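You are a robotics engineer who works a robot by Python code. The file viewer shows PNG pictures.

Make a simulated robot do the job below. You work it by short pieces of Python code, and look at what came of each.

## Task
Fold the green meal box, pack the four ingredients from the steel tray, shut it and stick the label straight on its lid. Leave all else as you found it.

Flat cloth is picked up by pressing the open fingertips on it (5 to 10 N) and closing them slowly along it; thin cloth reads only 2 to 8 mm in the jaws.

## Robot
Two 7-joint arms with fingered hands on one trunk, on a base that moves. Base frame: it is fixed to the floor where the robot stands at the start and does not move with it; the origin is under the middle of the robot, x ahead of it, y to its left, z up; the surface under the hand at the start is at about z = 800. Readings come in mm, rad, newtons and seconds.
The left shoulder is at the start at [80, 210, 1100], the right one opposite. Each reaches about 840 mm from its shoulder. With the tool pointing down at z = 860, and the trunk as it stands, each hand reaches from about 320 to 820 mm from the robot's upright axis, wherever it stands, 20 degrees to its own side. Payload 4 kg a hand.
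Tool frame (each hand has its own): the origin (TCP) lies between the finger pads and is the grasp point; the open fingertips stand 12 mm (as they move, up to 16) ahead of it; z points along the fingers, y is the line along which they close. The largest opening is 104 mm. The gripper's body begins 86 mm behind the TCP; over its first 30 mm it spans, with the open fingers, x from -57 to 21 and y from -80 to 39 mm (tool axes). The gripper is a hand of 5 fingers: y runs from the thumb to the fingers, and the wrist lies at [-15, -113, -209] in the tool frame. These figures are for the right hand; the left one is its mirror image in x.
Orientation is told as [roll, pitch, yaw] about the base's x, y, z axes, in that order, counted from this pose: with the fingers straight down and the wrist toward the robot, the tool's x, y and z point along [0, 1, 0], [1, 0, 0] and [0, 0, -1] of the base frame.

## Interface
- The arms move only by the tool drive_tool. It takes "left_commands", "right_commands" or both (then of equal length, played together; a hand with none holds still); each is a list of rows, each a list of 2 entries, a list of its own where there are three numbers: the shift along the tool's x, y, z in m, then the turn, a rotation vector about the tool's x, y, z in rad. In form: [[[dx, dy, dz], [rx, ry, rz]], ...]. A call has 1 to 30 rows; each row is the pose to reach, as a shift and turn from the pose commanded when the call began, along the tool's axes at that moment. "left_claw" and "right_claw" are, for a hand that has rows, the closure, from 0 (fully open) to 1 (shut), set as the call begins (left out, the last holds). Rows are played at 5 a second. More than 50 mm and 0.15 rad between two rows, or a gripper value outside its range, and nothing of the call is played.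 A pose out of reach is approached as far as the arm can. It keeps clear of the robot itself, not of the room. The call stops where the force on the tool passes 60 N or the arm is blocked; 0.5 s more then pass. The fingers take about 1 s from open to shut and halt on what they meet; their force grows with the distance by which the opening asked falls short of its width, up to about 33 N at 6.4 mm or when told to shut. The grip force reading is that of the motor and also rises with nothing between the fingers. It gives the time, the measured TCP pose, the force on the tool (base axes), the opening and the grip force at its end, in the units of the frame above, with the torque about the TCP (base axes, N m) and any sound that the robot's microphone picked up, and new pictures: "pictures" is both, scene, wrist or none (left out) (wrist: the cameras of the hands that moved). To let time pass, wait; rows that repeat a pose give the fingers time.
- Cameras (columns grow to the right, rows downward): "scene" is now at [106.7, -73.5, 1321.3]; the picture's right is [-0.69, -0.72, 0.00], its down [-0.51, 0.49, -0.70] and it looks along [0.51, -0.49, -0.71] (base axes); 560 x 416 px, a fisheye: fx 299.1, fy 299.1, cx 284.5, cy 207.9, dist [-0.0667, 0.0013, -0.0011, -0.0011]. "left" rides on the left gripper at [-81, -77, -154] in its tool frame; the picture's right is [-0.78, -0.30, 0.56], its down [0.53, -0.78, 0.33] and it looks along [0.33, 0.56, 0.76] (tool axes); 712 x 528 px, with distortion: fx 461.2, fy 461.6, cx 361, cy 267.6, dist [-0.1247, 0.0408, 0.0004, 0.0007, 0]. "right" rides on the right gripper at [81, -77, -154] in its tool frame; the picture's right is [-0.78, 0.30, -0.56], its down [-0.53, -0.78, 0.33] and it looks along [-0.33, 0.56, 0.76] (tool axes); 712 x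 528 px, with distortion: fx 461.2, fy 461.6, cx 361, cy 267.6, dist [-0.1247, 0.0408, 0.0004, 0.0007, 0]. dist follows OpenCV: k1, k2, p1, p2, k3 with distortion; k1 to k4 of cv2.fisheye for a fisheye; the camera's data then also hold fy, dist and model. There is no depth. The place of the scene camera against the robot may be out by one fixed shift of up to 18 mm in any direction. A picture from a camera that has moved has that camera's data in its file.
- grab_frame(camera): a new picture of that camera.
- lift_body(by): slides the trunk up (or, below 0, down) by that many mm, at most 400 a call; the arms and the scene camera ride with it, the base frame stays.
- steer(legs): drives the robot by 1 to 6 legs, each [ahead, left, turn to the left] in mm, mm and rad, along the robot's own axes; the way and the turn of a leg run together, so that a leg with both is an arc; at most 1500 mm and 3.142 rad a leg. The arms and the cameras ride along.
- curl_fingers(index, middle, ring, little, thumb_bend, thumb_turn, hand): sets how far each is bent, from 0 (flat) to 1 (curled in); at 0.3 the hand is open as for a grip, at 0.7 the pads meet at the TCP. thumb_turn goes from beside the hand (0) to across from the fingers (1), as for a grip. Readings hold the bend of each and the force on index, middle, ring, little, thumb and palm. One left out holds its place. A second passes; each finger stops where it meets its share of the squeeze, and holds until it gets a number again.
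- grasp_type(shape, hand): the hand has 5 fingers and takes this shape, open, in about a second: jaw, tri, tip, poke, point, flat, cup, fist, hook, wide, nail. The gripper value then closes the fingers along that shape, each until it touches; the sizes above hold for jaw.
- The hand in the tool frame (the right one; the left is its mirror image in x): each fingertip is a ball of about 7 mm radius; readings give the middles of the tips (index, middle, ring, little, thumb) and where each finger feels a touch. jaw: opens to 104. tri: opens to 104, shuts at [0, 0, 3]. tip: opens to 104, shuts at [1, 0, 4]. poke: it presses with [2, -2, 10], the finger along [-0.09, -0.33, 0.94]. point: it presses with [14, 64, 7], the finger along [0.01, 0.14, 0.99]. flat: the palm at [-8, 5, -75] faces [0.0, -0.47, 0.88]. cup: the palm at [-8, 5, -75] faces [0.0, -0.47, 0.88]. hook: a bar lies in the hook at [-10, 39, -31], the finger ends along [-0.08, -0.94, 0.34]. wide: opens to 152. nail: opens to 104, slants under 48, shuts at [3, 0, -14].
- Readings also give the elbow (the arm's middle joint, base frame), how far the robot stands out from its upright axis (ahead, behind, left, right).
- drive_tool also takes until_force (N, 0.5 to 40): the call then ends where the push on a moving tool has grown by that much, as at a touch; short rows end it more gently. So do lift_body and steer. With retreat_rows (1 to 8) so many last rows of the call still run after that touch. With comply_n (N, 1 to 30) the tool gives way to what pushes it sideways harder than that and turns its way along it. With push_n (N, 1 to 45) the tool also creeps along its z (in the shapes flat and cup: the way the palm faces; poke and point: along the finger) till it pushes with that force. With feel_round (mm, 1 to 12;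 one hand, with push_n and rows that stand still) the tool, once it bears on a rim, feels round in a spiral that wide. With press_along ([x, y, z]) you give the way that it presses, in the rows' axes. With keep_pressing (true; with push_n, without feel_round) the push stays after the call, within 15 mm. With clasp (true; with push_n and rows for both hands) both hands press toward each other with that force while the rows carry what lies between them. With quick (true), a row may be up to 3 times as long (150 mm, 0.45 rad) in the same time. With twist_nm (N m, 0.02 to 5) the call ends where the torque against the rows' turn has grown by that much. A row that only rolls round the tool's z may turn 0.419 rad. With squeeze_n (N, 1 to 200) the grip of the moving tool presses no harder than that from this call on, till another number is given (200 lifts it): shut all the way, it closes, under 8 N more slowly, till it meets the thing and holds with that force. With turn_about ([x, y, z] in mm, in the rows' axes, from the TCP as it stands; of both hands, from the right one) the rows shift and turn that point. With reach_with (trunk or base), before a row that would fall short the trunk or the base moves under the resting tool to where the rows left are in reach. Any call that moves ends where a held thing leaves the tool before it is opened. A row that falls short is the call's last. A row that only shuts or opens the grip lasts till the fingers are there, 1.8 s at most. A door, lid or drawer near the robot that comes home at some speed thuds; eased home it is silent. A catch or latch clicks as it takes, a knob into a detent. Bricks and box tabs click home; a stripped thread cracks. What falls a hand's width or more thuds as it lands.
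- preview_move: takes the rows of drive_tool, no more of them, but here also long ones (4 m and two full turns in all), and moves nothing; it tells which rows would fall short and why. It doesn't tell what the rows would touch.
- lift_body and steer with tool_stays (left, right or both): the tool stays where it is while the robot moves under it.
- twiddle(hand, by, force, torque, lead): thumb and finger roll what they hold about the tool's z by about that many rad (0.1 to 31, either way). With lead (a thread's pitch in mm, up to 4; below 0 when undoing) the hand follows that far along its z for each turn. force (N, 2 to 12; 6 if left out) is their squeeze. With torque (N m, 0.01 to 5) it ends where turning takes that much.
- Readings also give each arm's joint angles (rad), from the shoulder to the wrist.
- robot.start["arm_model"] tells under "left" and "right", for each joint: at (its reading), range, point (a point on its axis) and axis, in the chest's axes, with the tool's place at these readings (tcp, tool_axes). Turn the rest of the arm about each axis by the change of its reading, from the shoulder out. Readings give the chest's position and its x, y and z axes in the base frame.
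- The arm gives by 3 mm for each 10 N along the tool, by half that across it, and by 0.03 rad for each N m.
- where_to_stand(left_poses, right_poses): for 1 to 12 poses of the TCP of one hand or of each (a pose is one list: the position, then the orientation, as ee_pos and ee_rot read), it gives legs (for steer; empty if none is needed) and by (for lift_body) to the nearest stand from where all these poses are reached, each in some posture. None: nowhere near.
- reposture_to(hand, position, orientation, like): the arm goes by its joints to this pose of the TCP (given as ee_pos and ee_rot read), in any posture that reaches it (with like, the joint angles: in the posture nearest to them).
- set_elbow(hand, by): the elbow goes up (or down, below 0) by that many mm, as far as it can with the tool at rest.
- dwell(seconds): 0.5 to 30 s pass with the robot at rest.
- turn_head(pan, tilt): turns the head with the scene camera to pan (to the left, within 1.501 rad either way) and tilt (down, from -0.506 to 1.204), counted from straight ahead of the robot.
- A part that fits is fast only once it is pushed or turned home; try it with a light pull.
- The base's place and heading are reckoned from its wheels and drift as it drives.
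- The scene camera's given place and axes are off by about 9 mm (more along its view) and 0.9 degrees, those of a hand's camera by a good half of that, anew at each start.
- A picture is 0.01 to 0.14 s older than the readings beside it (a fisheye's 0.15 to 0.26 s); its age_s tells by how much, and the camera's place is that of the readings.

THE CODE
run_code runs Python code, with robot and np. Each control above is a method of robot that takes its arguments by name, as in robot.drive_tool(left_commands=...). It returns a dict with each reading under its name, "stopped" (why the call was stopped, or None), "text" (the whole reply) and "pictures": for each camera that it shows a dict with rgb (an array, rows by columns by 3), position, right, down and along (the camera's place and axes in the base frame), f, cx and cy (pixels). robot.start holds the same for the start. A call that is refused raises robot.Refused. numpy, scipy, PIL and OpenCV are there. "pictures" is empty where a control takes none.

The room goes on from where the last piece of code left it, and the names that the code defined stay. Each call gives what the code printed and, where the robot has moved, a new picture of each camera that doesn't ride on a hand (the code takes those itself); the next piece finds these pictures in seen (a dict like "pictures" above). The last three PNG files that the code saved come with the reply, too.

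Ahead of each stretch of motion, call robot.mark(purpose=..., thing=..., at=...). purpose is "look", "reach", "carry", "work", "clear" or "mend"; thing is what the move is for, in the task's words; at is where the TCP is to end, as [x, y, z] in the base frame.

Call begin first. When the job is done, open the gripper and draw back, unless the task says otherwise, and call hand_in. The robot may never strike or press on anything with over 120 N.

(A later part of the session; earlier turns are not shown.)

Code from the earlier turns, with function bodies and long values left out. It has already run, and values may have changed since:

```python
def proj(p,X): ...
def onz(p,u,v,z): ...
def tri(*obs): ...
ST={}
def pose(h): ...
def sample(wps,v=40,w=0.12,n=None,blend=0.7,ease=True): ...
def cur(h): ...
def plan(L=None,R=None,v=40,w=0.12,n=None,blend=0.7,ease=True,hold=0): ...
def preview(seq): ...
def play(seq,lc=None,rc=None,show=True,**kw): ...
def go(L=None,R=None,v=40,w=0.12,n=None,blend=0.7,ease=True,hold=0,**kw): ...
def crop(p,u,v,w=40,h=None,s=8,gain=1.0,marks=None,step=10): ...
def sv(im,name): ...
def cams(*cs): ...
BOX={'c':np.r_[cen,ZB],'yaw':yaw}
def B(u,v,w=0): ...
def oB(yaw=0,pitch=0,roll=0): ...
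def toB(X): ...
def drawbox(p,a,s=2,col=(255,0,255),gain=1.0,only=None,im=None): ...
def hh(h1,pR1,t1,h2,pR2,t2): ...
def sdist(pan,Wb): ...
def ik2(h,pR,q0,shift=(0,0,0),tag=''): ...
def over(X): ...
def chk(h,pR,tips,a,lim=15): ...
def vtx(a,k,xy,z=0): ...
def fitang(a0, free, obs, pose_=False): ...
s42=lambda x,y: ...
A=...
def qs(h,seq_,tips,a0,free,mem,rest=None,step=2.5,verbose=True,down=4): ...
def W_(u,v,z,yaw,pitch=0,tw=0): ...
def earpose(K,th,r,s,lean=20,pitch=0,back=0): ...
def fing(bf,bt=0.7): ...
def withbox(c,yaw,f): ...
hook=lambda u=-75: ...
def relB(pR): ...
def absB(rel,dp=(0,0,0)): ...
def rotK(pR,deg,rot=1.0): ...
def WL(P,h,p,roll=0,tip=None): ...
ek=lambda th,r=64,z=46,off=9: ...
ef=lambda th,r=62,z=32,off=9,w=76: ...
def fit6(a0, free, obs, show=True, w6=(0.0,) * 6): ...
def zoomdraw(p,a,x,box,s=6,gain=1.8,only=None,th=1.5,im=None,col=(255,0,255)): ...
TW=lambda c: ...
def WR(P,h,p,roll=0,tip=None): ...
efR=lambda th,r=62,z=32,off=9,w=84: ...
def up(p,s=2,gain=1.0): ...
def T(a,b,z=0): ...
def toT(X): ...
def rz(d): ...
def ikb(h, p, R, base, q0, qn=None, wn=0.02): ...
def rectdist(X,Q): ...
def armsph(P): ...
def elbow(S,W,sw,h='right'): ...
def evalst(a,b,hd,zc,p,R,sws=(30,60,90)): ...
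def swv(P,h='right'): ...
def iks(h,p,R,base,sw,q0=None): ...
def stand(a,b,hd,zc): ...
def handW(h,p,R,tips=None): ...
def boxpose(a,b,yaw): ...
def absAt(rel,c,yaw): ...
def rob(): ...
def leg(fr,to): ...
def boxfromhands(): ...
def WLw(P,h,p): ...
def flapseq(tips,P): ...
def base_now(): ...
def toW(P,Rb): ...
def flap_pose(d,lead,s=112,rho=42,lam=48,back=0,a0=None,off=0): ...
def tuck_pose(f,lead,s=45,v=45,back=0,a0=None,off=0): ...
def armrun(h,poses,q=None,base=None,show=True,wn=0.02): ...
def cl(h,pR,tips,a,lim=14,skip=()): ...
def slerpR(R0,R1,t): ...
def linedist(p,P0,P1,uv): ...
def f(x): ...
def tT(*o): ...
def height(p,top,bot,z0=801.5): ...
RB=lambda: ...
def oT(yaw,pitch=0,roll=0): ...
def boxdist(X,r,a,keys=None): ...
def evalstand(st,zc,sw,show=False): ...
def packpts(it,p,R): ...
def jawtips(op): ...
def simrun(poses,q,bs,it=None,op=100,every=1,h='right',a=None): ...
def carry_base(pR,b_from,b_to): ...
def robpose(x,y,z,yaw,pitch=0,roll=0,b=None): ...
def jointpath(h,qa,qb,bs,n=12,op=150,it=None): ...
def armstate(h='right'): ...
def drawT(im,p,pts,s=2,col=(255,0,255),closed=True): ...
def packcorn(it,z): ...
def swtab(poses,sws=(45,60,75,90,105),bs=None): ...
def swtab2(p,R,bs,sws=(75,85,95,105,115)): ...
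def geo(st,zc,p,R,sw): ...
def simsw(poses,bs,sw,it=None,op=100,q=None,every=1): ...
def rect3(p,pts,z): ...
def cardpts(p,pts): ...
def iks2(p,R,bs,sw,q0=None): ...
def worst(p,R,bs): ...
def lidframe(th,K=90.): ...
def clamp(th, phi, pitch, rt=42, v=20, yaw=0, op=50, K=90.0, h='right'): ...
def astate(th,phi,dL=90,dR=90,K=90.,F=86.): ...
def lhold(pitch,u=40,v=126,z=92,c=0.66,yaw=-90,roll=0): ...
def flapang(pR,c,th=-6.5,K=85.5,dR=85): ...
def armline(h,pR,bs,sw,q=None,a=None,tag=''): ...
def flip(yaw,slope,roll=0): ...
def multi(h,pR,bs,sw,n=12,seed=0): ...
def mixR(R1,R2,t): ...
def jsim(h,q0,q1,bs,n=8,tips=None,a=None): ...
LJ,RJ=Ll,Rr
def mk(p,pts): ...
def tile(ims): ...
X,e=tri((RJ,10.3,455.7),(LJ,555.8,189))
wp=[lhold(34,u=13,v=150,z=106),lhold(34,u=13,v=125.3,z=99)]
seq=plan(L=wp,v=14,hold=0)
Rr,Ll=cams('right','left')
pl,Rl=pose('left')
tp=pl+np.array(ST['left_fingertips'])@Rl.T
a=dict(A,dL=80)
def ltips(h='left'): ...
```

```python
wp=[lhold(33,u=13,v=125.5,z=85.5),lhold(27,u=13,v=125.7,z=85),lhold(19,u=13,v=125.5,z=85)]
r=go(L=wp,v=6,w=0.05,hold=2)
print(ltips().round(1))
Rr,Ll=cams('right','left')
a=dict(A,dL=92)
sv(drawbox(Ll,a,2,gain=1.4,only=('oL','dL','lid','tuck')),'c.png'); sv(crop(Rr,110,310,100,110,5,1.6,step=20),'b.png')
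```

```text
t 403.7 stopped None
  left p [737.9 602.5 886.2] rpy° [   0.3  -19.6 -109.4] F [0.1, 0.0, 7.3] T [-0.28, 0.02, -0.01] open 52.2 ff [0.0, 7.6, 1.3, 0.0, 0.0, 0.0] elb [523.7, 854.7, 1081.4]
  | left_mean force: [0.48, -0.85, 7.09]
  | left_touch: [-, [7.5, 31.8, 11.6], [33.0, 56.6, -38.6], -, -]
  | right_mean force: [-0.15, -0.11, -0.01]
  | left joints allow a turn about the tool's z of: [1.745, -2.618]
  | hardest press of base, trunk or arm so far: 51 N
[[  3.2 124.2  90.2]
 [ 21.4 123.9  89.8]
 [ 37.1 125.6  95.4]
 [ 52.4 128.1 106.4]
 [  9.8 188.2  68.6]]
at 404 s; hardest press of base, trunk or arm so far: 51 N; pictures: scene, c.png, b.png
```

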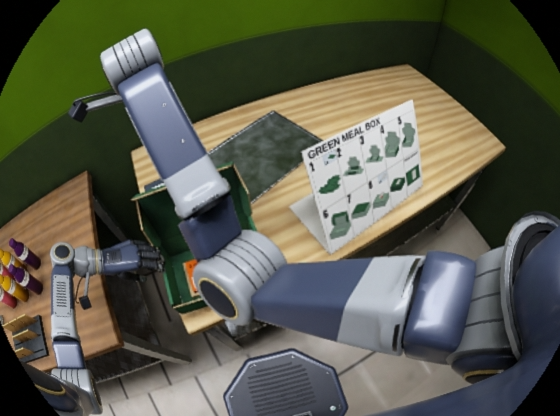

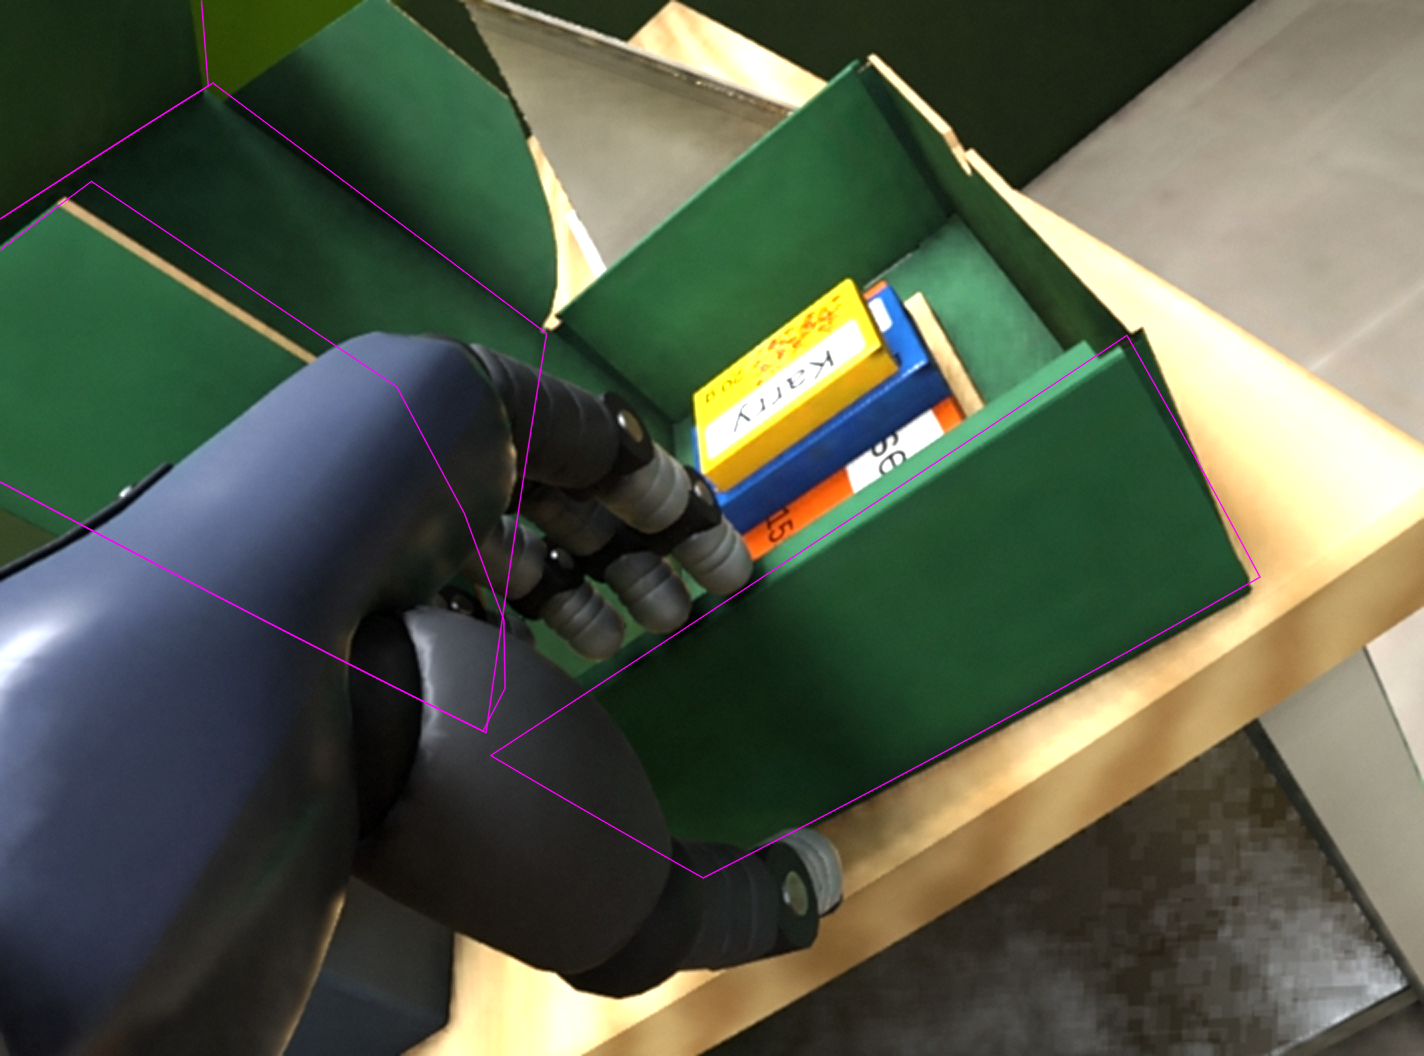

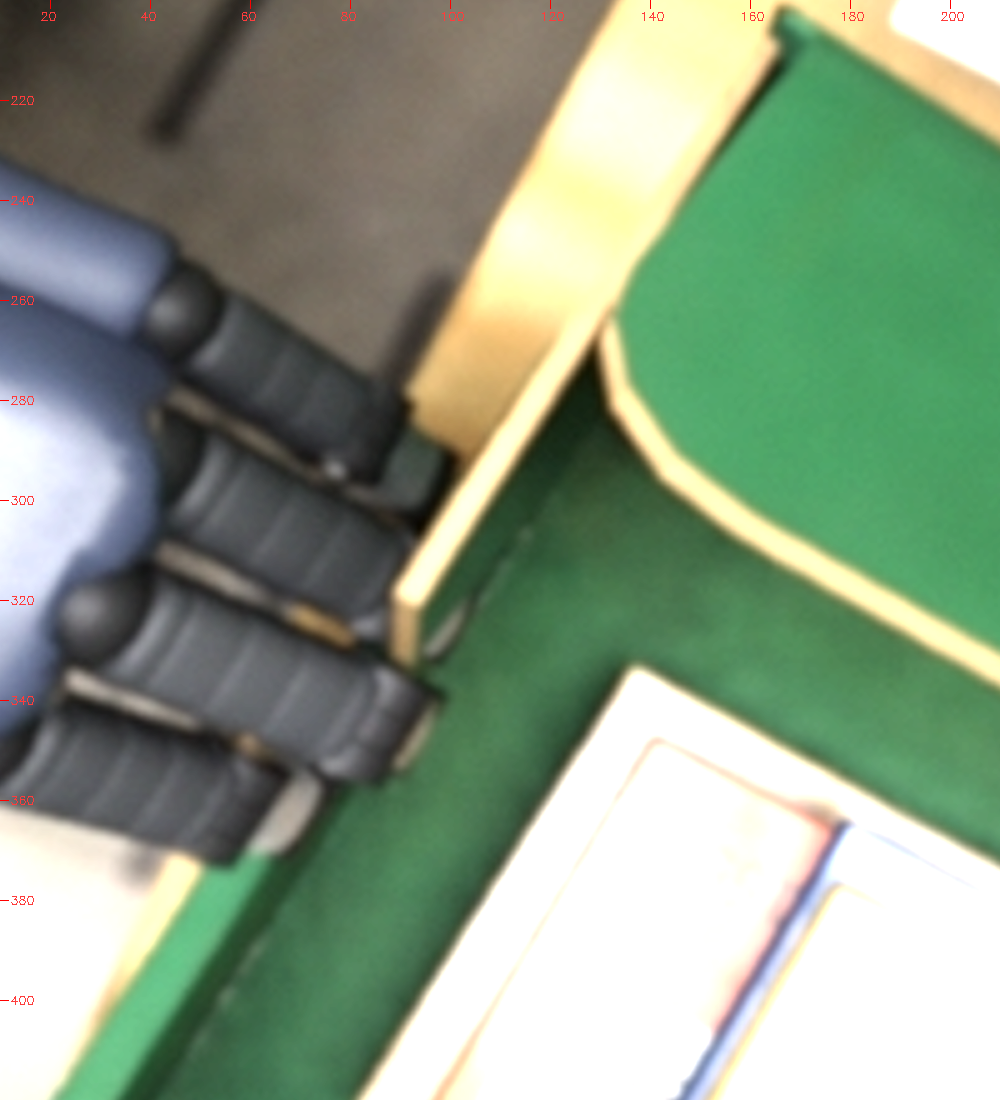

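```python
tipsR=np.array(ST['right_fingertips']); print(tipsR)
def clamp2(th,phi,pitch,rt,v=15,tips=None,K=None,off=9.0,yaw=0):
    tips=tipsR if tips is None else tips
    K=min(90.5,max(84,th+90+1)) if K is None else K
    H,d=lidframe(th,K); C=H+168.5*d(th)
    tb=C+rt*d(th+phi)+off*d(th+phi-90); tb[1]=v
    R=oB(yaw,pitch); p=B(*tb)-R@tips[4]
    F=toB(p+tips[:4]@R.T)-C
    return (p,R),(-(F@d(th))).round(0),(F@d(th-90)-8.5).round(1),K
K1=[(-7,58,-17,52),(-5,68,-18,50.5),(-1,78,-19,49),(5,88,-18,46.5),(12,94,-15,45),(20,98,-10,44),(30,102,-3,43),(40,105,5,42),(50,108,13,41),(58,109,19,40),(64,109,24,40),(69,109,28,40)]
for th,phi,pit,rt in K1:
    pR,rl,gap,K=clamp2(th,phi,pit,rt); a=astate(th,phi,K=K)
    print(th,phi,pit,toB(pR[0]).round(0),rl,gap,cl('right',pR,tipsR,a,12,skip=('lid',)),'hh',hh('right',pR,tipsR,'left',pose('left'),TW(0.66))[0],'L-lid',cl('left',pose('left'),TW(0.66),a,3,skip=('oL','tL','iL','eKL','eFL')))
```

```text
[[  6.5  34.5   3.9]
 [-10.7  35.3   3.3]
 [-27.5  34.7  -0.1]
 [-41.9  36.8 -12.1]
 [ -0.4 -35.1   3. ]]
-7 58 -17 [115.  15. 281.] [-22. -23. -26. -38.] [20.6 21.4 21.4 25.6] {'tuck': (0.0, 'T1.0')} hh 177.9 L-lid {'dL': (0.0, 'R0.5')}
-5 68 -18 [100.  15. 272.] [-11. -11. -15. -26.] [15.7 16.6 16.8 21.5] {'tuck': (0.0, 'T1.0')} hh 167.4 L-lid {'dL': (-3.5, 'R0.5')}
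-1 78 -19 [ 78.  15. 261.] [  3.   3.  -0. -11.] [11.4 12.3 12.8 18.5] {'tuck': (0.0, 'T1.0')} hh 151.1 L-lid {'dL': (-7.6, 'R0.6')}
5 88 -18 [ 58.  15. 248.] [17. 17. 14.  4.] [ 9.1 10.  10.8 17.4] {'tuck': (0.0, 'T1.0')} hh 137.4 L-lid {'dL': (-8.2, 'R0.7')}
12 94 -15 [ 40.  15. 236.] [27. 26. 23. 13.] [ 7.6  8.6  9.6 16.9] {'tuck': (0.0, 'T1.0')} hh 126.2 L-lid {'dL': (-9.0, 'M0.6')}
20 98 -10 [ 20.  15. 224.] [33. 33. 29. 20.] [ 6.5  7.5  8.7 16.5] {'tuck': (-0.0, 'T1.0')} hh 116.9 L-lid {'dL': (-9.0, 'M0.6')}
30 102 -3 [ -1.  15. 206.] [39. 39. 36. 27.] [ 5.4  6.4  7.8 16.1] {'tuck': (0.0, 'T1.0')} hh 106.4 L-lid {'dL': (-9.0, 'M0.6')}
40 105 5 [-19.  15. 187.] [43. 43. 40. 31.] [ 5.1  6.1  7.6 16.2] {'tuck': (-0.0, 'T1.0')} hh 98.2 L-lid {'lid': (-1.6, 'R0.5'), 'dL': (-9.0, 'M0.6')}
50 108 13 [-33.  15. 166.] [47. 47. 44. 35.] [ 4.8  5.8  7.3 16.2] {'tuck': (-0.0, 'T1.0')} hh 92.1 L-lid {'lid': (-7.4, 'R0.6'), 'dL': (-9.0, 'M0.6')}
58 109 19 [-43.  15. 148.] [49. 49. 46. 38.] [ 4.3  5.3  6.9 16.1] {'tuck': (0.0, 'T1.0')} hh 89.4 L-lid {'lid': (-9.6, 'M0.6'), 'dL': (-9.0, 'M0.6')}
64 109 24 [-49.  15. 134.] [50. 50. 47. 39.] [ 3.5  4.5  6.2 15.5] {'tuck': (0.0, 'T1.0')} hh 88.5 L-lid {'lid': (-8.0, 'M0.7'), 'dL': (-8.4, 'M0.8')}
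69 109 28 [-52.  15. 121.] [51. 51. 48. 40.] [ 2.7  3.7  5.5 14.9] {'tuck': (0.0, 'T1.0')} hh 87.7 L-lid {'lid': (-8.7, 'M0.8'), 'dL': (-8.4, 'M0.8')}
at 404 s; hardest press of base, trunk or arm so far: 51 N; pictures: none, as the robot has not moved
```

```python
from scipy.optimize import brentq
cR=0.69
tR=tipsR+ (TW(cR)-TW(0.64)); print(tR.round(1))
K2=[]
for th,phi,pit,rt in K1:
    if th>=12:
        pit=brentq(lambda x:clamp2(th,phi,x,rt,tips=tR)[2].min()-0.7+1e-6,-30,50,xtol=0.05)
    pR,rl,gap,K=clamp2(th,phi,pit,rt,tips=tR); a=astate(th,phi,K=K); K2.append((th,phi,round(pit,1),rt))
    print(th,phi,round(pit,1),toB(pR[0]).round(0),rl,gap,cl('right',pR,tR,a,12,skip=('lid',)))
for th,K in ((-5,86),(0,90),(5,90),(12,90),(20,90),(30,90)):
    print(th,[(pit,flapang(lhold(pit,u=13,v=125,z=90),0.66,th,K)[0]) for pit in (19,24,29,34,40)])
for th in (40,50,58,64,70,75):
    print(th,[(pit,cl('left',lhold(pit,u=13,v=125.5,z=90),TW(0.66),astate(th,109),20,skip=('oL','tL','iL','eKL','eFL','dL','K')).get('lid')) for pit in (34,40,45)])
```

```text
[[  6.5  30.6   4. ]
 [-10.7  31.4   3.3]
 [-27.4  30.8  -0.1]
 [-41.8  33.3 -11.6]
 [ -0.4 -31.2   3.1]]
-7 58 -17 [112.  15. 282.] [-24. -24. -28. -38.] [12.9 13.8 13.8 18.2] {'tuck': (0.0, 'T1.0')}
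-5 68 -18 [ 97.  15. 273.] [-12. -13. -16. -27.] [ 8.1  9.   9.2 14.2] {'tuck': (0.0, 'T1.0')}
-1 78 -19 [ 74.  15. 263.] [  1.   1.  -3. -13.] [ 3.9  4.9  5.4 11.3] {'tuck': (0.0, 'T1.0')}
5 88 -18 [ 55.  15. 249.] [14. 14. 11.  1.] [ 1.9  2.9  3.7 10.4] {'tuck': (0.0, 'T1.0')}
Traceback (most recent call last):
  File "code290", line 8, in <module>
    pit=brentq(lambda x:clamp2(th,phi,x,rt,tips=tR)[2].min()-0.7+1e-6,-30,50,xtol=0.05)
ValueError: f(a) and f(b) must have different signs
at 404 s; hardest press of base, trunk or arm so far: 51 N; pictures: none, as the robot has not moved
```

```python
for th,phi,pit,rt in K1[3:]:
    print(th,[(p_,float(clamp2(th,phi,p_,rt,tips=tR)[2].min()),int(clamp2(th,phi,p_,rt,tips=tR)[1][0])) for p_ in range(int(pit)-15,int(pit)+11,5)])
for th,K in ((-5,86),(0,90),(5,90),(12,90),(20,90),(30,90)):
    print(th,[(pit,float(flapang(lhold(pit,u=13,v=125,z=90),0.66,th,K)[0])) for pit in (19,24,29,34,40)])
for th in (40,50,58,64,70,75):
    print(th,[(pit,cl('left',lhold(pit,u=13,v=125.5,z=90),TW(0.66),astate(th,109),20,skip=('oL','tL','iL','eKL','eFL','dL','K')).get('lid')) for pit in (34,40,45)])
```

```text
5 [(-33, -6.5, 28), (-28, -3.3, 24), (-23, -0.5, 19), (-18, 1.9, 14), (-13, 3.8, 9), (-8, 5.4, 4)]
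12 [(-30, -8.7, 36), (-25, -5.2, 32), (-20, -2.1, 28), (-15, 0.6, 23), (-10, 2.9, 18), (-5, 4.8, 13)]
20 [(-25, -10.3, 42), (-20, -6.6, 38), (-15, -3.2, 33), (-10, -0.3, 29), (-5, 2.3, 24), (0, 4.4, 19)]
30 [(-18, -11.7, 47), (-13, -7.8, 43), (-8, -4.3, 39), (-3, -1.1, 35), (2, 1.7, 30), (7, 4.1, 25)]
40 [(-10, -12.4, 50), (-5, -8.3, 47), (0, -4.6, 43), (5, -1.3, 38), (10, 1.7, 34), (15, 4.2, 29)]
50 [(-2, -12.9, 53), (3, -8.8, 50), (8, -4.9, 46), (13, -1.5, 42), (18, 1.7, 38), (23, 4.4, 33)]
58 [(4, -13.7, 55), (9, -9.4, 52), (14, -5.4, 48), (19, -1.8, 44), (24, 1.5, 40), (29, 4.4, 35)]
64 [(9, -14.5, 56), (14, -10.2, 52), (19, -6.2, 49), (24, -2.5, 45), (29, 0.9, 41), (34, 3.8, 36)]
69 [(13, -15.4, 56), (18, -11.1, 53), (23, -7.0, 50), (28, -3.2, 46), (33, 0.2, 42), (38, 3.3, 37)]
-5 [(19, 95.0), (24, 91.5), (29, 88.5), (34, 85.0), (40, 80.0)]
0 [(19, 98.0), (24, 95.0), (29, 92.5), (34, 90.0), (40, 86.5)]
5 [(19, 98.5), (24, 95.5), (29, 93.0), (34, 91.0), (40, 88.5)]
12 [(19, 100.0), (24, 97.0), (29, 95.0), (34, 92.5), (40, 90.0)]
20 [(19, 102.0), (24, 98.0), (29, 95.5), (34, 93.0), (40, 91.0)]
30 [(19, 108.0), (24, 100.5), (29, 97.0), (34, 94.0), (40, 91.5)]
40 [(34, (6.6, 'R0.6')), (40, (9.9, 'R0.6')), (45, (12.1, 'R0.7'))]
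50 [(34, (1.9, 'R0.7')), (40, (4.6, 'R0.8')), (45, (6.7, 'R0.8'))]
58 [(34, (-0.5, 'M0.6')), (40, (2.2, 'M0.7')), (45, (4.0, 'R0.9'))]
64 [(34, (-1.8, 'M0.8')), (40, (0.4, 'M0.8')), (45, (2.2, 'M0.8'))]
70 [(34, (-1.8, 'M0.9')), (40, (-0.3, 'M0.9')), (45, (1.0, 'M0.9'))]
75 [(34, (-0.7, 'I0.9')), (40, (0.1, 'M0.9')), (45, (0.8, 'M0.9'))]
at 404 s; hardest press of base, trunk or arm so far: 51 N; pictures: none, as the robot has not moved
```

```python
K1=[(-8,56,-17,52),(-5,68,-18,50.5),(-1,78,-19,49),(5,88,-20,46.5),(12,94,-20,45),(20,98,-17,44)]
Lp=[(19,125.5,85),(20,125.6,84.7),(22,125.8,84.4),(24,126,84.2),(27,126.3,84),(32,126.8,84)]
def interp_rows(KR,KL,per):
    R_=[];L_=[]
    for i in range(len(KR)-1):
        for t in np.arange(1,per[i]+1)/per[i]:
            k=np.array(KR[i])*(1-t)+np.array(KR[i+1])*t; R_.append(clamp2(*k)[0])
            l=np.array(KL[i])*(1-t)+np.array(KL[i+1])*t; L_.append(lhold(l[0],u=13,v=l[1],z=l[2]))
    return R_,L_
c0=clamp2(*K1[0])[0]
app=sample([cur('right'),(c0[0]+RB()@np.array([-6,0,22]),c0[1]),c0],22,0.1,ease=False)
R_,L_=interp_rows(K1,Lp,[2,2,2,2,2])
seq={'right':app+R_,'left':[cur('left')]*len(app)+L_}
for p in app: print(toB(p[0]).round(0),cl('right',p,tipsR,astate(-8,58,K=84.5),25))
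o=armrun('right',seq['right'][::3]); preview(seq); print(len(seq['right']))
```

```text
[ 86.  15. 344.] {}
[ 97.  15. 329.] {}
[107.  15. 314.] {'tuck': (18.6, 'T1.0')}
[115.  15. 299.] {'tuck': (11.6, 'T1.0')}
[120.  15. 282.] {'tuck': (2.2, 'T1.0')}
0 [-0.82  1.1   0.38  1.16 -0.52 -1.83  0.23] 0.0 0.0 sw -19 elbow T [ -86.  464. 1190.] wrist T [ 146.  496. 1379.] card 308
1 [-0.77  1.1   0.4   0.99 -0.49 -1.68  0.25] 0.0 0.0 sw -20 elbow T [ -80.  454. 1189.] wrist T [ 180.  492. 1335.] card 287
2 [-0.79  1.02  0.42  1.04 -0.48 -1.67  0.26] 0.0 0.0 sw -20 elbow T [ -94.  453. 1170.] wrist T [ 170.  493. 1309.] card 280
3 [-0.85  0.92  0.43  1.16 -0.46 -1.72  0.27] 0.0 0.0 sw -19 elbow T [-117.  454. 1147.] wrist T [ 143.  496. 1292.] card 282
4 [-0.9   0.82  0.44  1.27 -0.44 -1.74  0.29] 0.0 0.0 sw -18 elbow T [-141.  450. 1125.] wrist T [ 117.  498. 1272.] card 283
every row is in reach
left fingertips at the last pose, as now bent (base frame): [[722.0, 580.0, 888.0], [738.0, 574.0, 888.0], [754.0, 570.0, 892.0], [771.0, 570.0, 903.0], [747.0, 632.0, 854.0]]
right fingertips at the last pose, as now bent (base frame): [[731.0, 461.0, 1009.0], [726.0, 445.0, 1010.0], [722.0, 430.0, 1012.0], [722.0, 414.0, 1023.0], [667.0, 478.0, 1030.0]]
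15
at 404 s; hardest press of base, trunk or arm so far: 51 N; pictures: scene
```

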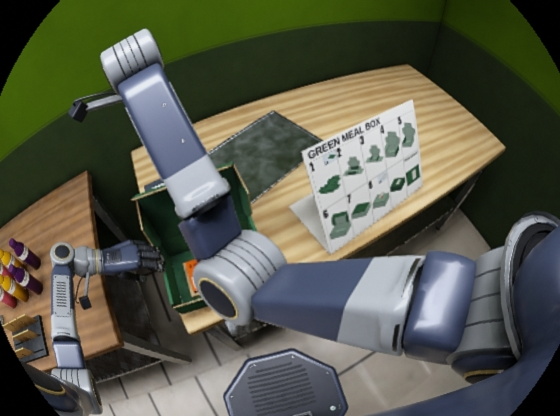

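```python
robot.mark(purpose='work',thing='lid of the meal box',at=[float(x) for x in clamp2(64,109,20,40)[0][0]])
n1=len(app)+6
r=play({h:s[:n1] for h,s in seq.items()})
print(ltips().round(1)[:2], ltips('right').round(1))
S,Rr,Ll=cams('scene','right','left'); a=astate(5,88,dL=94,dR=85,K=90.5)
sv(drawbox(Ll,a,2,gain=1.4,only=('oL','oR','dR','dL','lid','tuck')),'c.png'); sv(drawbox(Rr,a,1.5,gain=1.2,only=('oL','dL','lid','tuck','F')),'b.png')
```

```text
t 406.4 stopped None
  right p [ 736.4  451.9 1049.8] rpy° [  0.2  20.  -19.7] F [1.6, 0.4, 3.0] T [0.05, 0.08, -0.03] open 56.5 ff [0.1, 0.0, 0.0, 0.0, 2.1, 0.0] elb [435.7, 465.7, 1138.0]
  left p [739.5 604.4 883.7] rpy° [   0.2  -24.9 -109.7] F [-0.1, 0.2, 9.7] T [-0.36, 0.03, 0.0] open 52.2 ff [0.0, 10.5, 0.0, 0.0, 0.0, 0.0] elb [530.1, 855.4, 1079.0]
  | left_touch: [-, [8.7, 32.1, 12.2], -, -, -]
  | right_touch: [-, -, -, -, [1.6, -40.0, 11.8]]
  | left joints allow a turn about the tool's z of: [1.571, -2.618]
  | right joints allow a turn about the tool's z of: [1.222, -1.92]
  | hardest press of base, trunk or arm so far: 51 N
[[  3.9 127.4  90.7]
 [ 22.1 126.9  90.3]] [[ 89.7  21.1 231.4]
 [ 90.6   3.9 231.6]
 [ 91.2 -12.9 235. ]
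 [ 97.2 -27.3 245.5]
 [ 22.8  14.9 256.6]]
at 406 s; hardest press of base, trunk or arm so far: 51 N; pictures: scene, c.png, b.png
```

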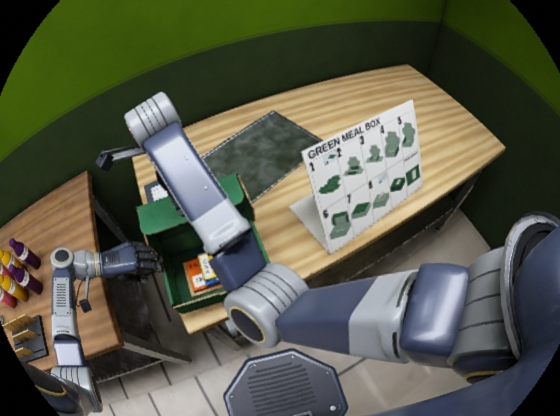

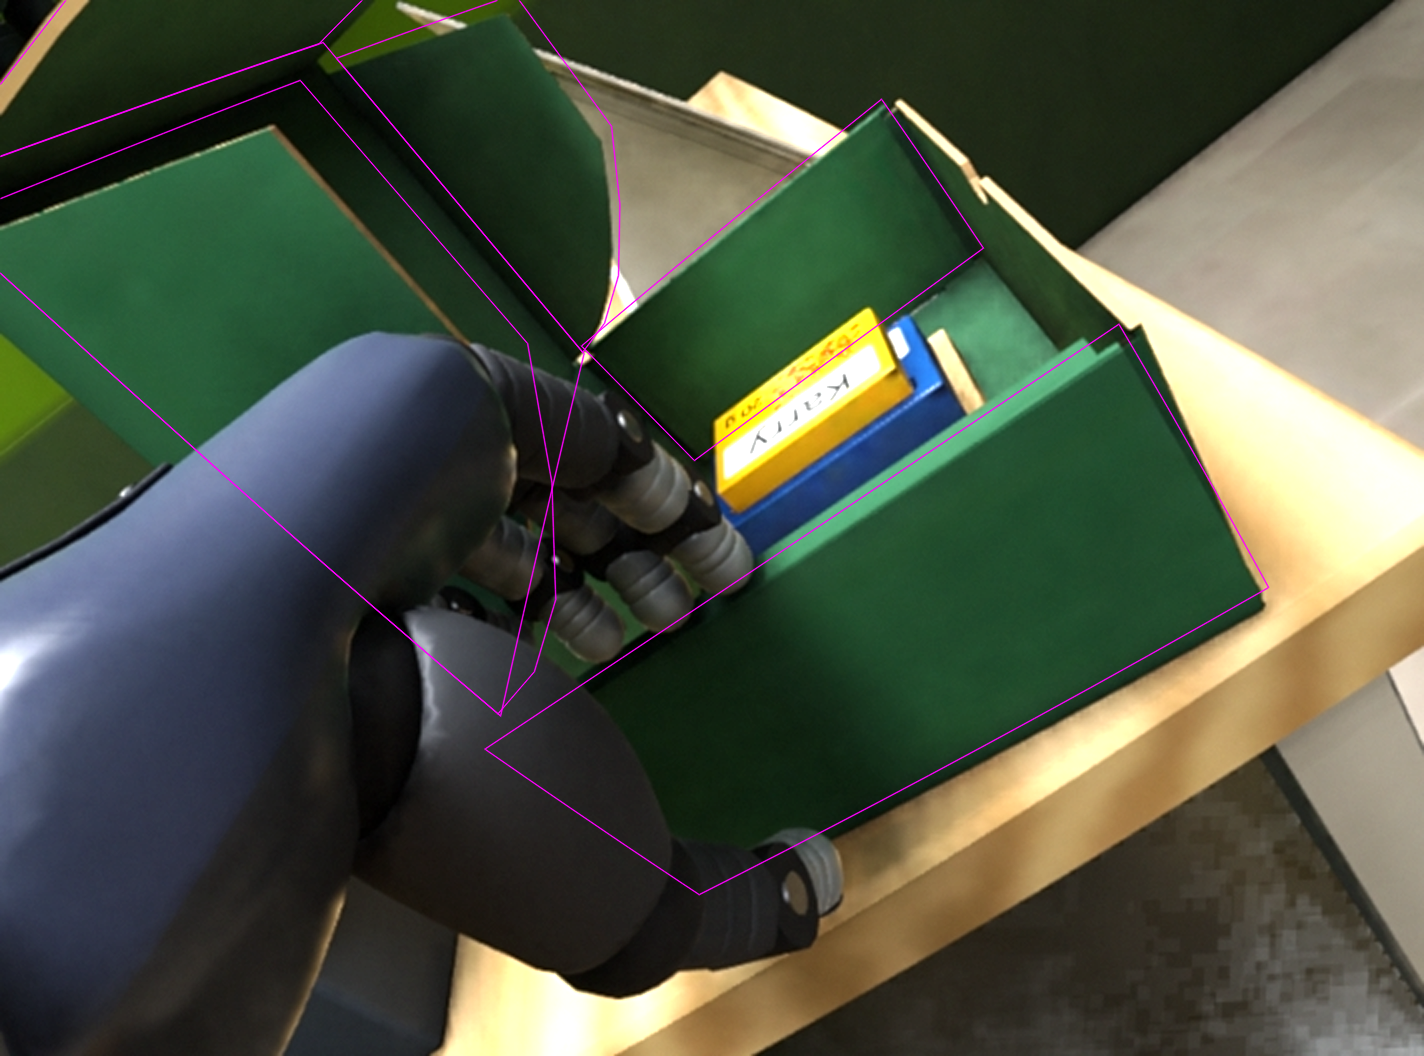

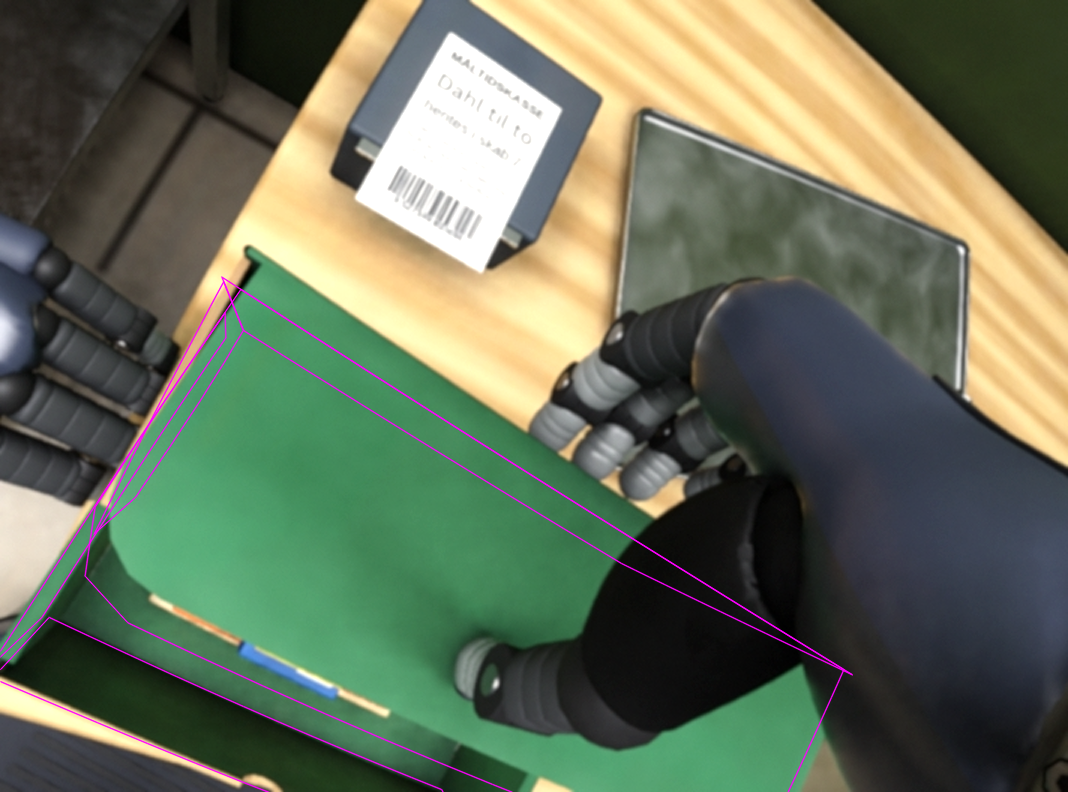

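```python
RK=Rr
r=play({h:s[n1:] for h,s in seq.items()},until_force=9)
print(ltips().round(1)[:2], ltips('right').round(1))
S,Rr,Ll=cams('scene','right','left'); a=astate(19,98,dL=90,dR=88,K=90.5)
sv(drawbox(Ll,a,2,gain=1.6,only=('oL','dR','dL','lid','tuck')),'c.png'); sv(drawbox(Rr,a,1.5,gain=1.2,only=('oL','dL','lid','tuck','F')),'b.png')
uv=proj(S,B(50,-120,90)); sv(crop(S,int(uv[0])-30,int(uv[1]),80,70,6,1.5,step=20),'a.png')
```

```text
! left off by [-1.3 -0.5  2.9]
t 408.7 stopped None
  right p [ 699.8  465.2 1024.6] rpy° [  0.2  16.8 -19.7] F [-0.1, -1.1, 5.1] T [-0.03, 0.02, 0.03] open 47.9 ff [1.1, 0.5, 1.3, 0.0, 3.3, 0.0] elb [389.1, 466.6, 1104.0]
  left p [737.7 604.  879.8] rpy° [   0.3  -32.4 -109.6] F [1.1, -0.3, 9.0] T [-0.36, 0.03, 0.02] open 52.3 ff [0.0, 10.0, 0.0, 0.1, 0.0, 0.0] elb [535.5, 844.6, 1081.5]
  | left_touch: [-, [9.0, 32.4, 11.7], -, -, -]
  | right_touch: [[5.4, 25.2, 7.5], [-10.6, 25.1, 6.4], [-26.9, 21.8, 4.3], -, [-1.0, -30.1, 8.0]]
  | left joints allow a turn about the tool's z of: [1.222, -2.618]
  | right joints allow a turn about the tool's z of: [1.571, -2.269]
  | hardest press of base, trunk or arm so far: 51 N
[[  2.4 127.9  90.9]
 [ 19.7 127.6  91.7]] [[ 46.1  21.  209. ]
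 [ 47.7   3.3 209.6]
 [ 45.  -12.2 213. ]
 [ 48.  -26.7 225.1]
 [-14.3  13.9 228.5]]
at 409 s; hardest press of base, trunk or arm so far: 51 N; pictures: scene, c.png, b.png, a.png
```

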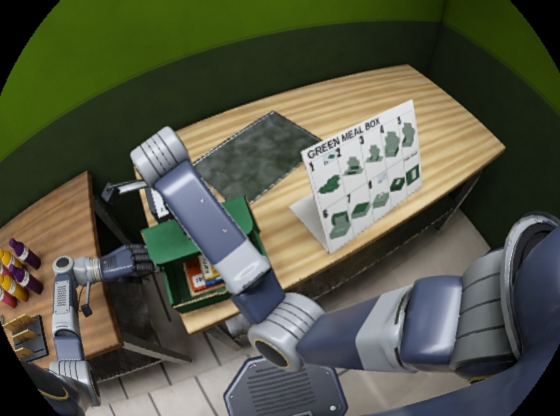

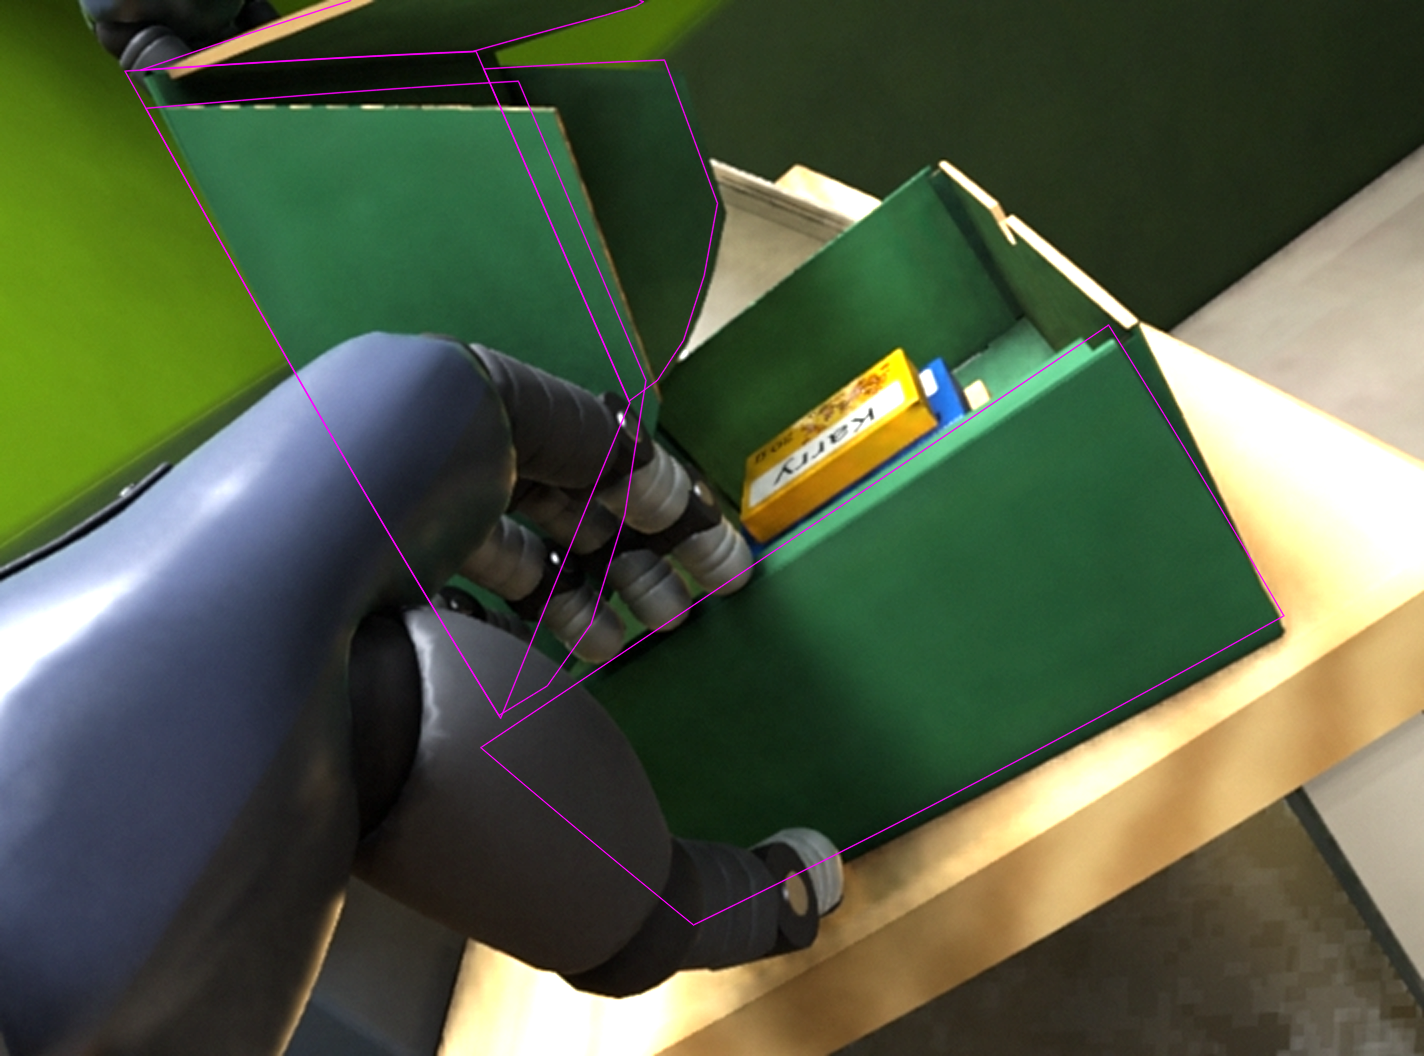

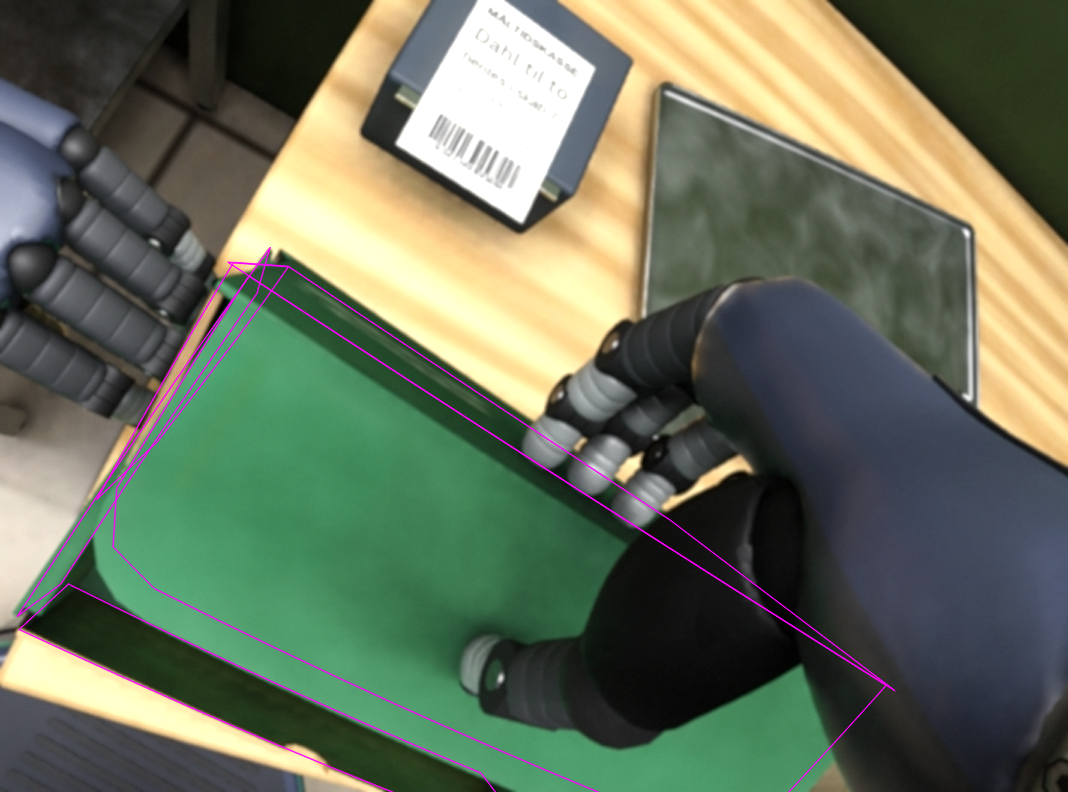

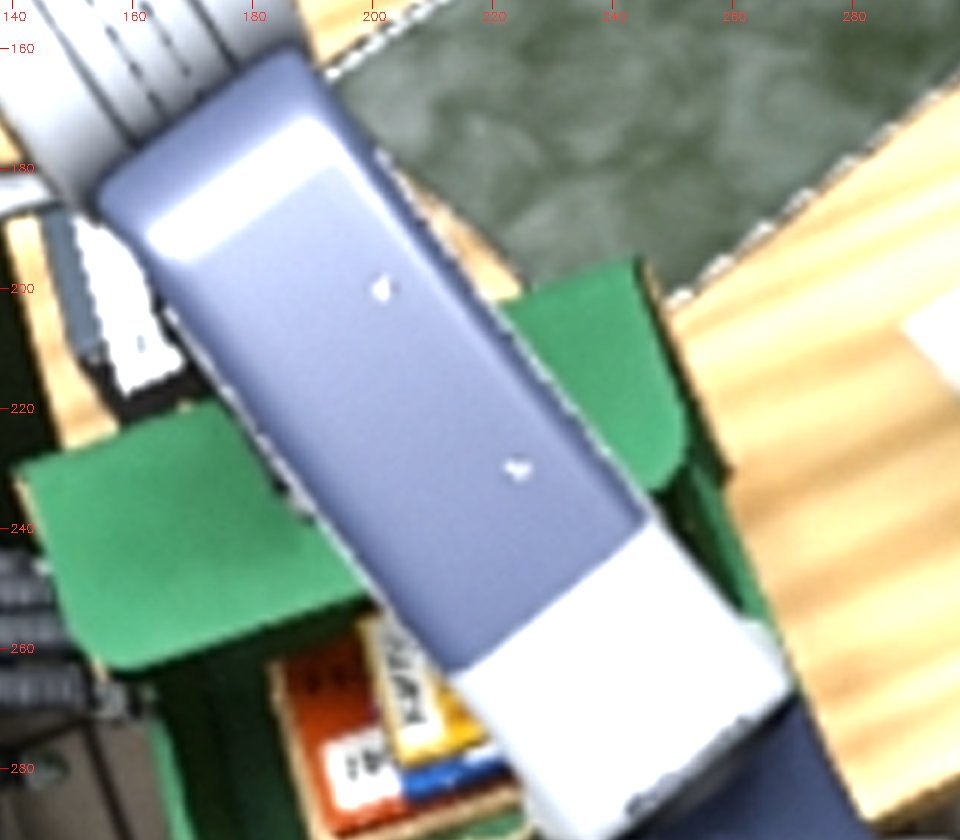

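```python
sv(crop(Rr,110,300,100,125,4,1.3,step=20),'b.png'); sv(crop(Ll,200,110,190,110,3,2.2,step=20),'c.png')
obs=[(Ll,'lid',(168.5,117),74,36.5),(Ll,'dL',(136,73),278,54.7),(Ll,'dL',(73,73),329,196),(Ll,'lid',(168.5,-117),247.5,26),(Ll,'dR',(136,-73),341,35),(Ll,'dR',(73,-73),362.5,105),(Rr,'lid',(168.5,117),141.5,189)]
old=dict(BOX)
a=fitang(astate(20,92,dL=90,dR=88,K=90.5),['lid','dL','dR'],obs)
for ph in (86,90,94): print(ph,[proj(Rr,B(*vtx(dict(a,tuck=ph),'tuck',xy,-1.5))).round(0) for xy in ((58,112),(72,106),(77,93),(77,0))])
```

```text
{'lid': 20.6, 'dL': 88.0, 'dR': 90.9} [] res [  0.1  -7.8  -6.1 -12.1   0.9  -0.4  -3.4  -3.6  -2.9  -4.3  -0.6  -1.3  -0.8   1.7]
86 [array([ 56., 353.]), array([ 52., 397.]), array([ 81., 427.]), array([310., 527.])]
90 [array([ 60., 348.]), array([ 57., 391.]), array([ 86., 420.]), array([307., 519.])]
94 [array([ 64., 344.]), array([ 62., 384.]), array([ 90., 412.]), array([305., 509.])]
at 409 s; hardest press of base, trunk or arm so far: 51 N; pictures: b.png, c.png
```

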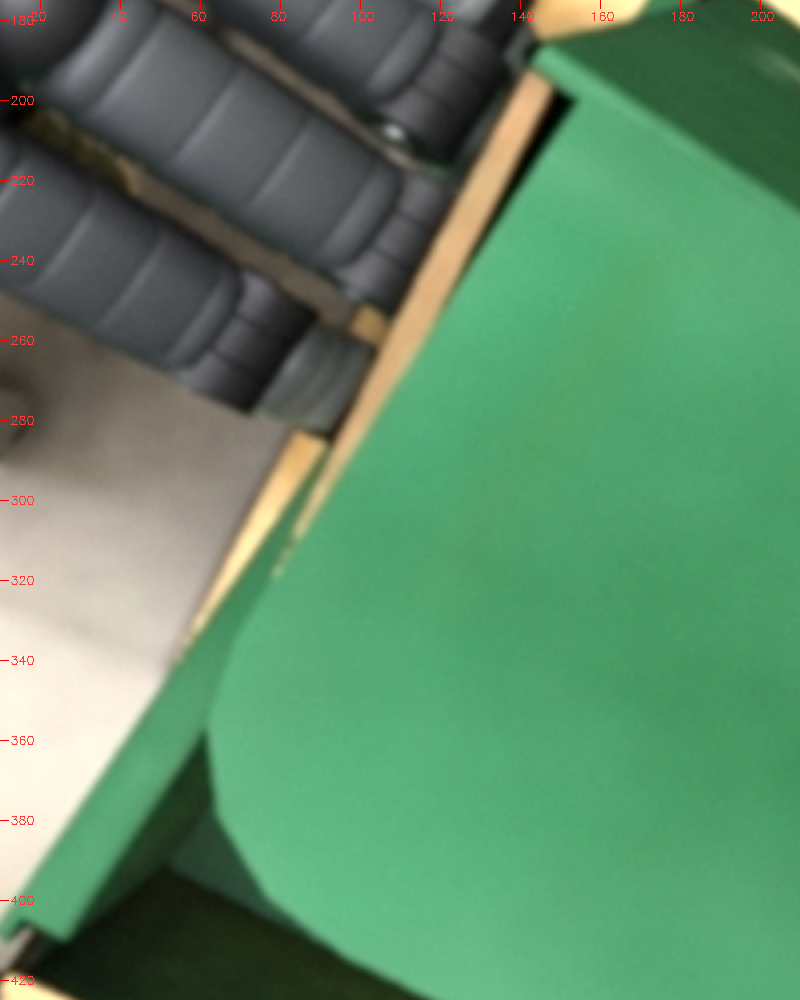

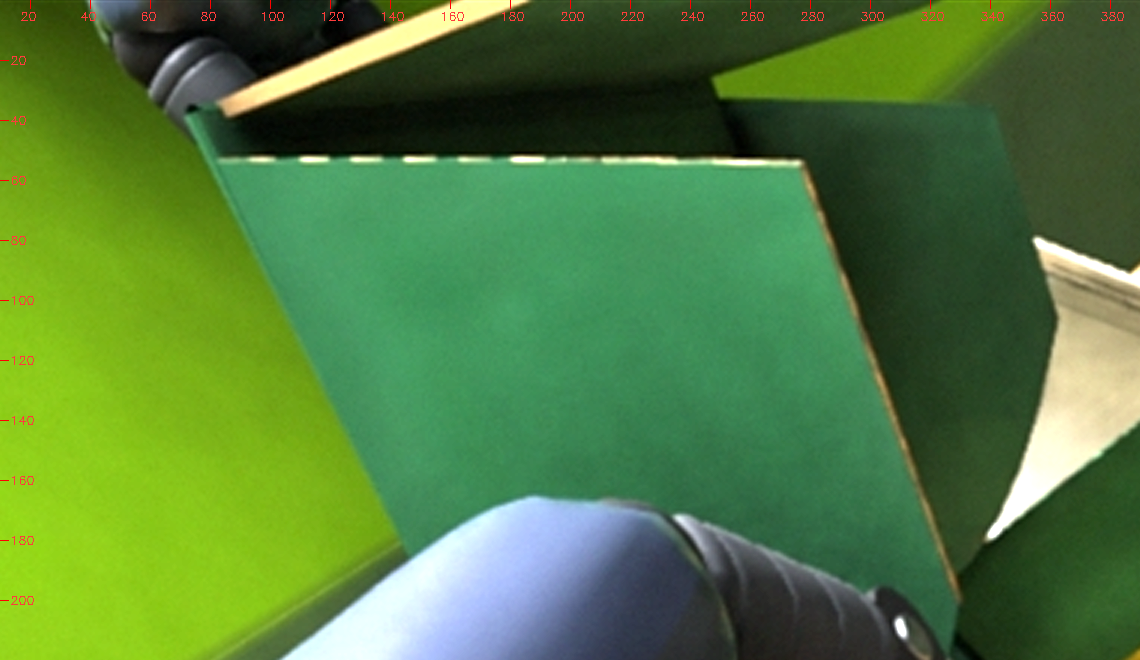

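```python
pl,Rl=pose('left'); n=np.array(ST['left_touch'][1] if not isinstance(ST['left_touch'],str) else [9.0,32.4,11.7],float)-np.array(ST['left_fingertips'][1]); print('normal',(Rl@n)@RB(),np.linalg.norm(n))
for nm,uv in (('innerF',(26.5,410)),('outer',(17,389)),('outer',(52,341)),('inner',(60,360))): print(nm,toB(onz(Rr,*uv,803+83)).round(1))
tR=np.array(ST['right_fingertips']); print(tR)
K3=[]
for th,phi,rt in ((21.1,94,40),(30,99,40),(40,103,39.5),(50,107,39),(58,110,38.5),(64,110,38),(70,109,38)):
    g=lambda x:clamp2(th,phi,x,rt,tips=tR,off=7.5)[2][:3].mean()-0.0
    ps=np.arange(-30,40,0.5); pit=ps[np.argmin([abs(g(x)) for x in ps])]
    pR,rl,gap,K=clamp2(th,phi,pit,rt,tips=tR,off=7.5); K3.append((th,phi,pit,rt)); a=astate(th,phi,K=K)
    print(th,phi,pit,toB(pR[0]).round(1),rl,gap,'tip',vtx(a,'tuck',(77,0),-1.5).round(1),cl('right',pR,tR,a,12,skip=('lid','tuck')))
print(toB(pose('right')[0]).round(1))
```

```text
normal [-1.76 -2.78 -7.37] 8.06783738061198
innerF [-84.3 121.1  83. ]
outer [-76.4 131.6  83. ]
outer [-44.7 130.2  83. ]
inner [-51.9 120.7  83. ]
[[  6.1  28.9   4.4]
 [-11.6  30.3   3.3]
 [-27.1  26.8   0.8]
 [-41.5  26.2 -11.8]
 [ -1.2 -34.5   3.2]]
21.1 94 -18.5 [ 19.4  16.2 220.6] [37. 37. 33. 22.] [-0.8  0.9 -0.2  7.4] tip [-45.2   0.  207.4] {}
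30 99 -9.0 [  0.3  16.2 205.8] [40. 40. 36. 25.] [-0.7  1.1 -0.   7.4] tip [-59.3   0.  180.1] {}
40 103 0.0 [-17.8  16.2 186.7] [43. 43. 39. 29.] [-0.9  0.9 -0.2  7.5] tip [-70.1   0.  150. ] {}
50 107 9.0 [-31.9  16.2 165.4] [47. 47. 43. 33.] [-0.9  0.9 -0.2  7.7] tip [-74.8   0.  119.5] {}
58 110 16.0 [-40.2  16.2 147.3] [49. 50. 45. 36.] [-0.9  0.8 -0.1  7.9] tip [-74.6   0.   95.8] {}
64 110 21.5 [-46.2  16.2 134. ] [50. 50. 46. 36.] [-0.8  0.9  0.   8.1] tip [-75.2   0.   78.9] {}
70 109 27.5 [-51.6  16.2 120. ] [49. 49. 45. 35.] [-0.9  0.8 -0.1  8. ] tip [-75.4   0.   62.2] {}
[ 19.7  15.  221.6]
at 409 s; hardest press of base, trunk or arm so far: 51 N; pictures: none, as the robot has not moved
```

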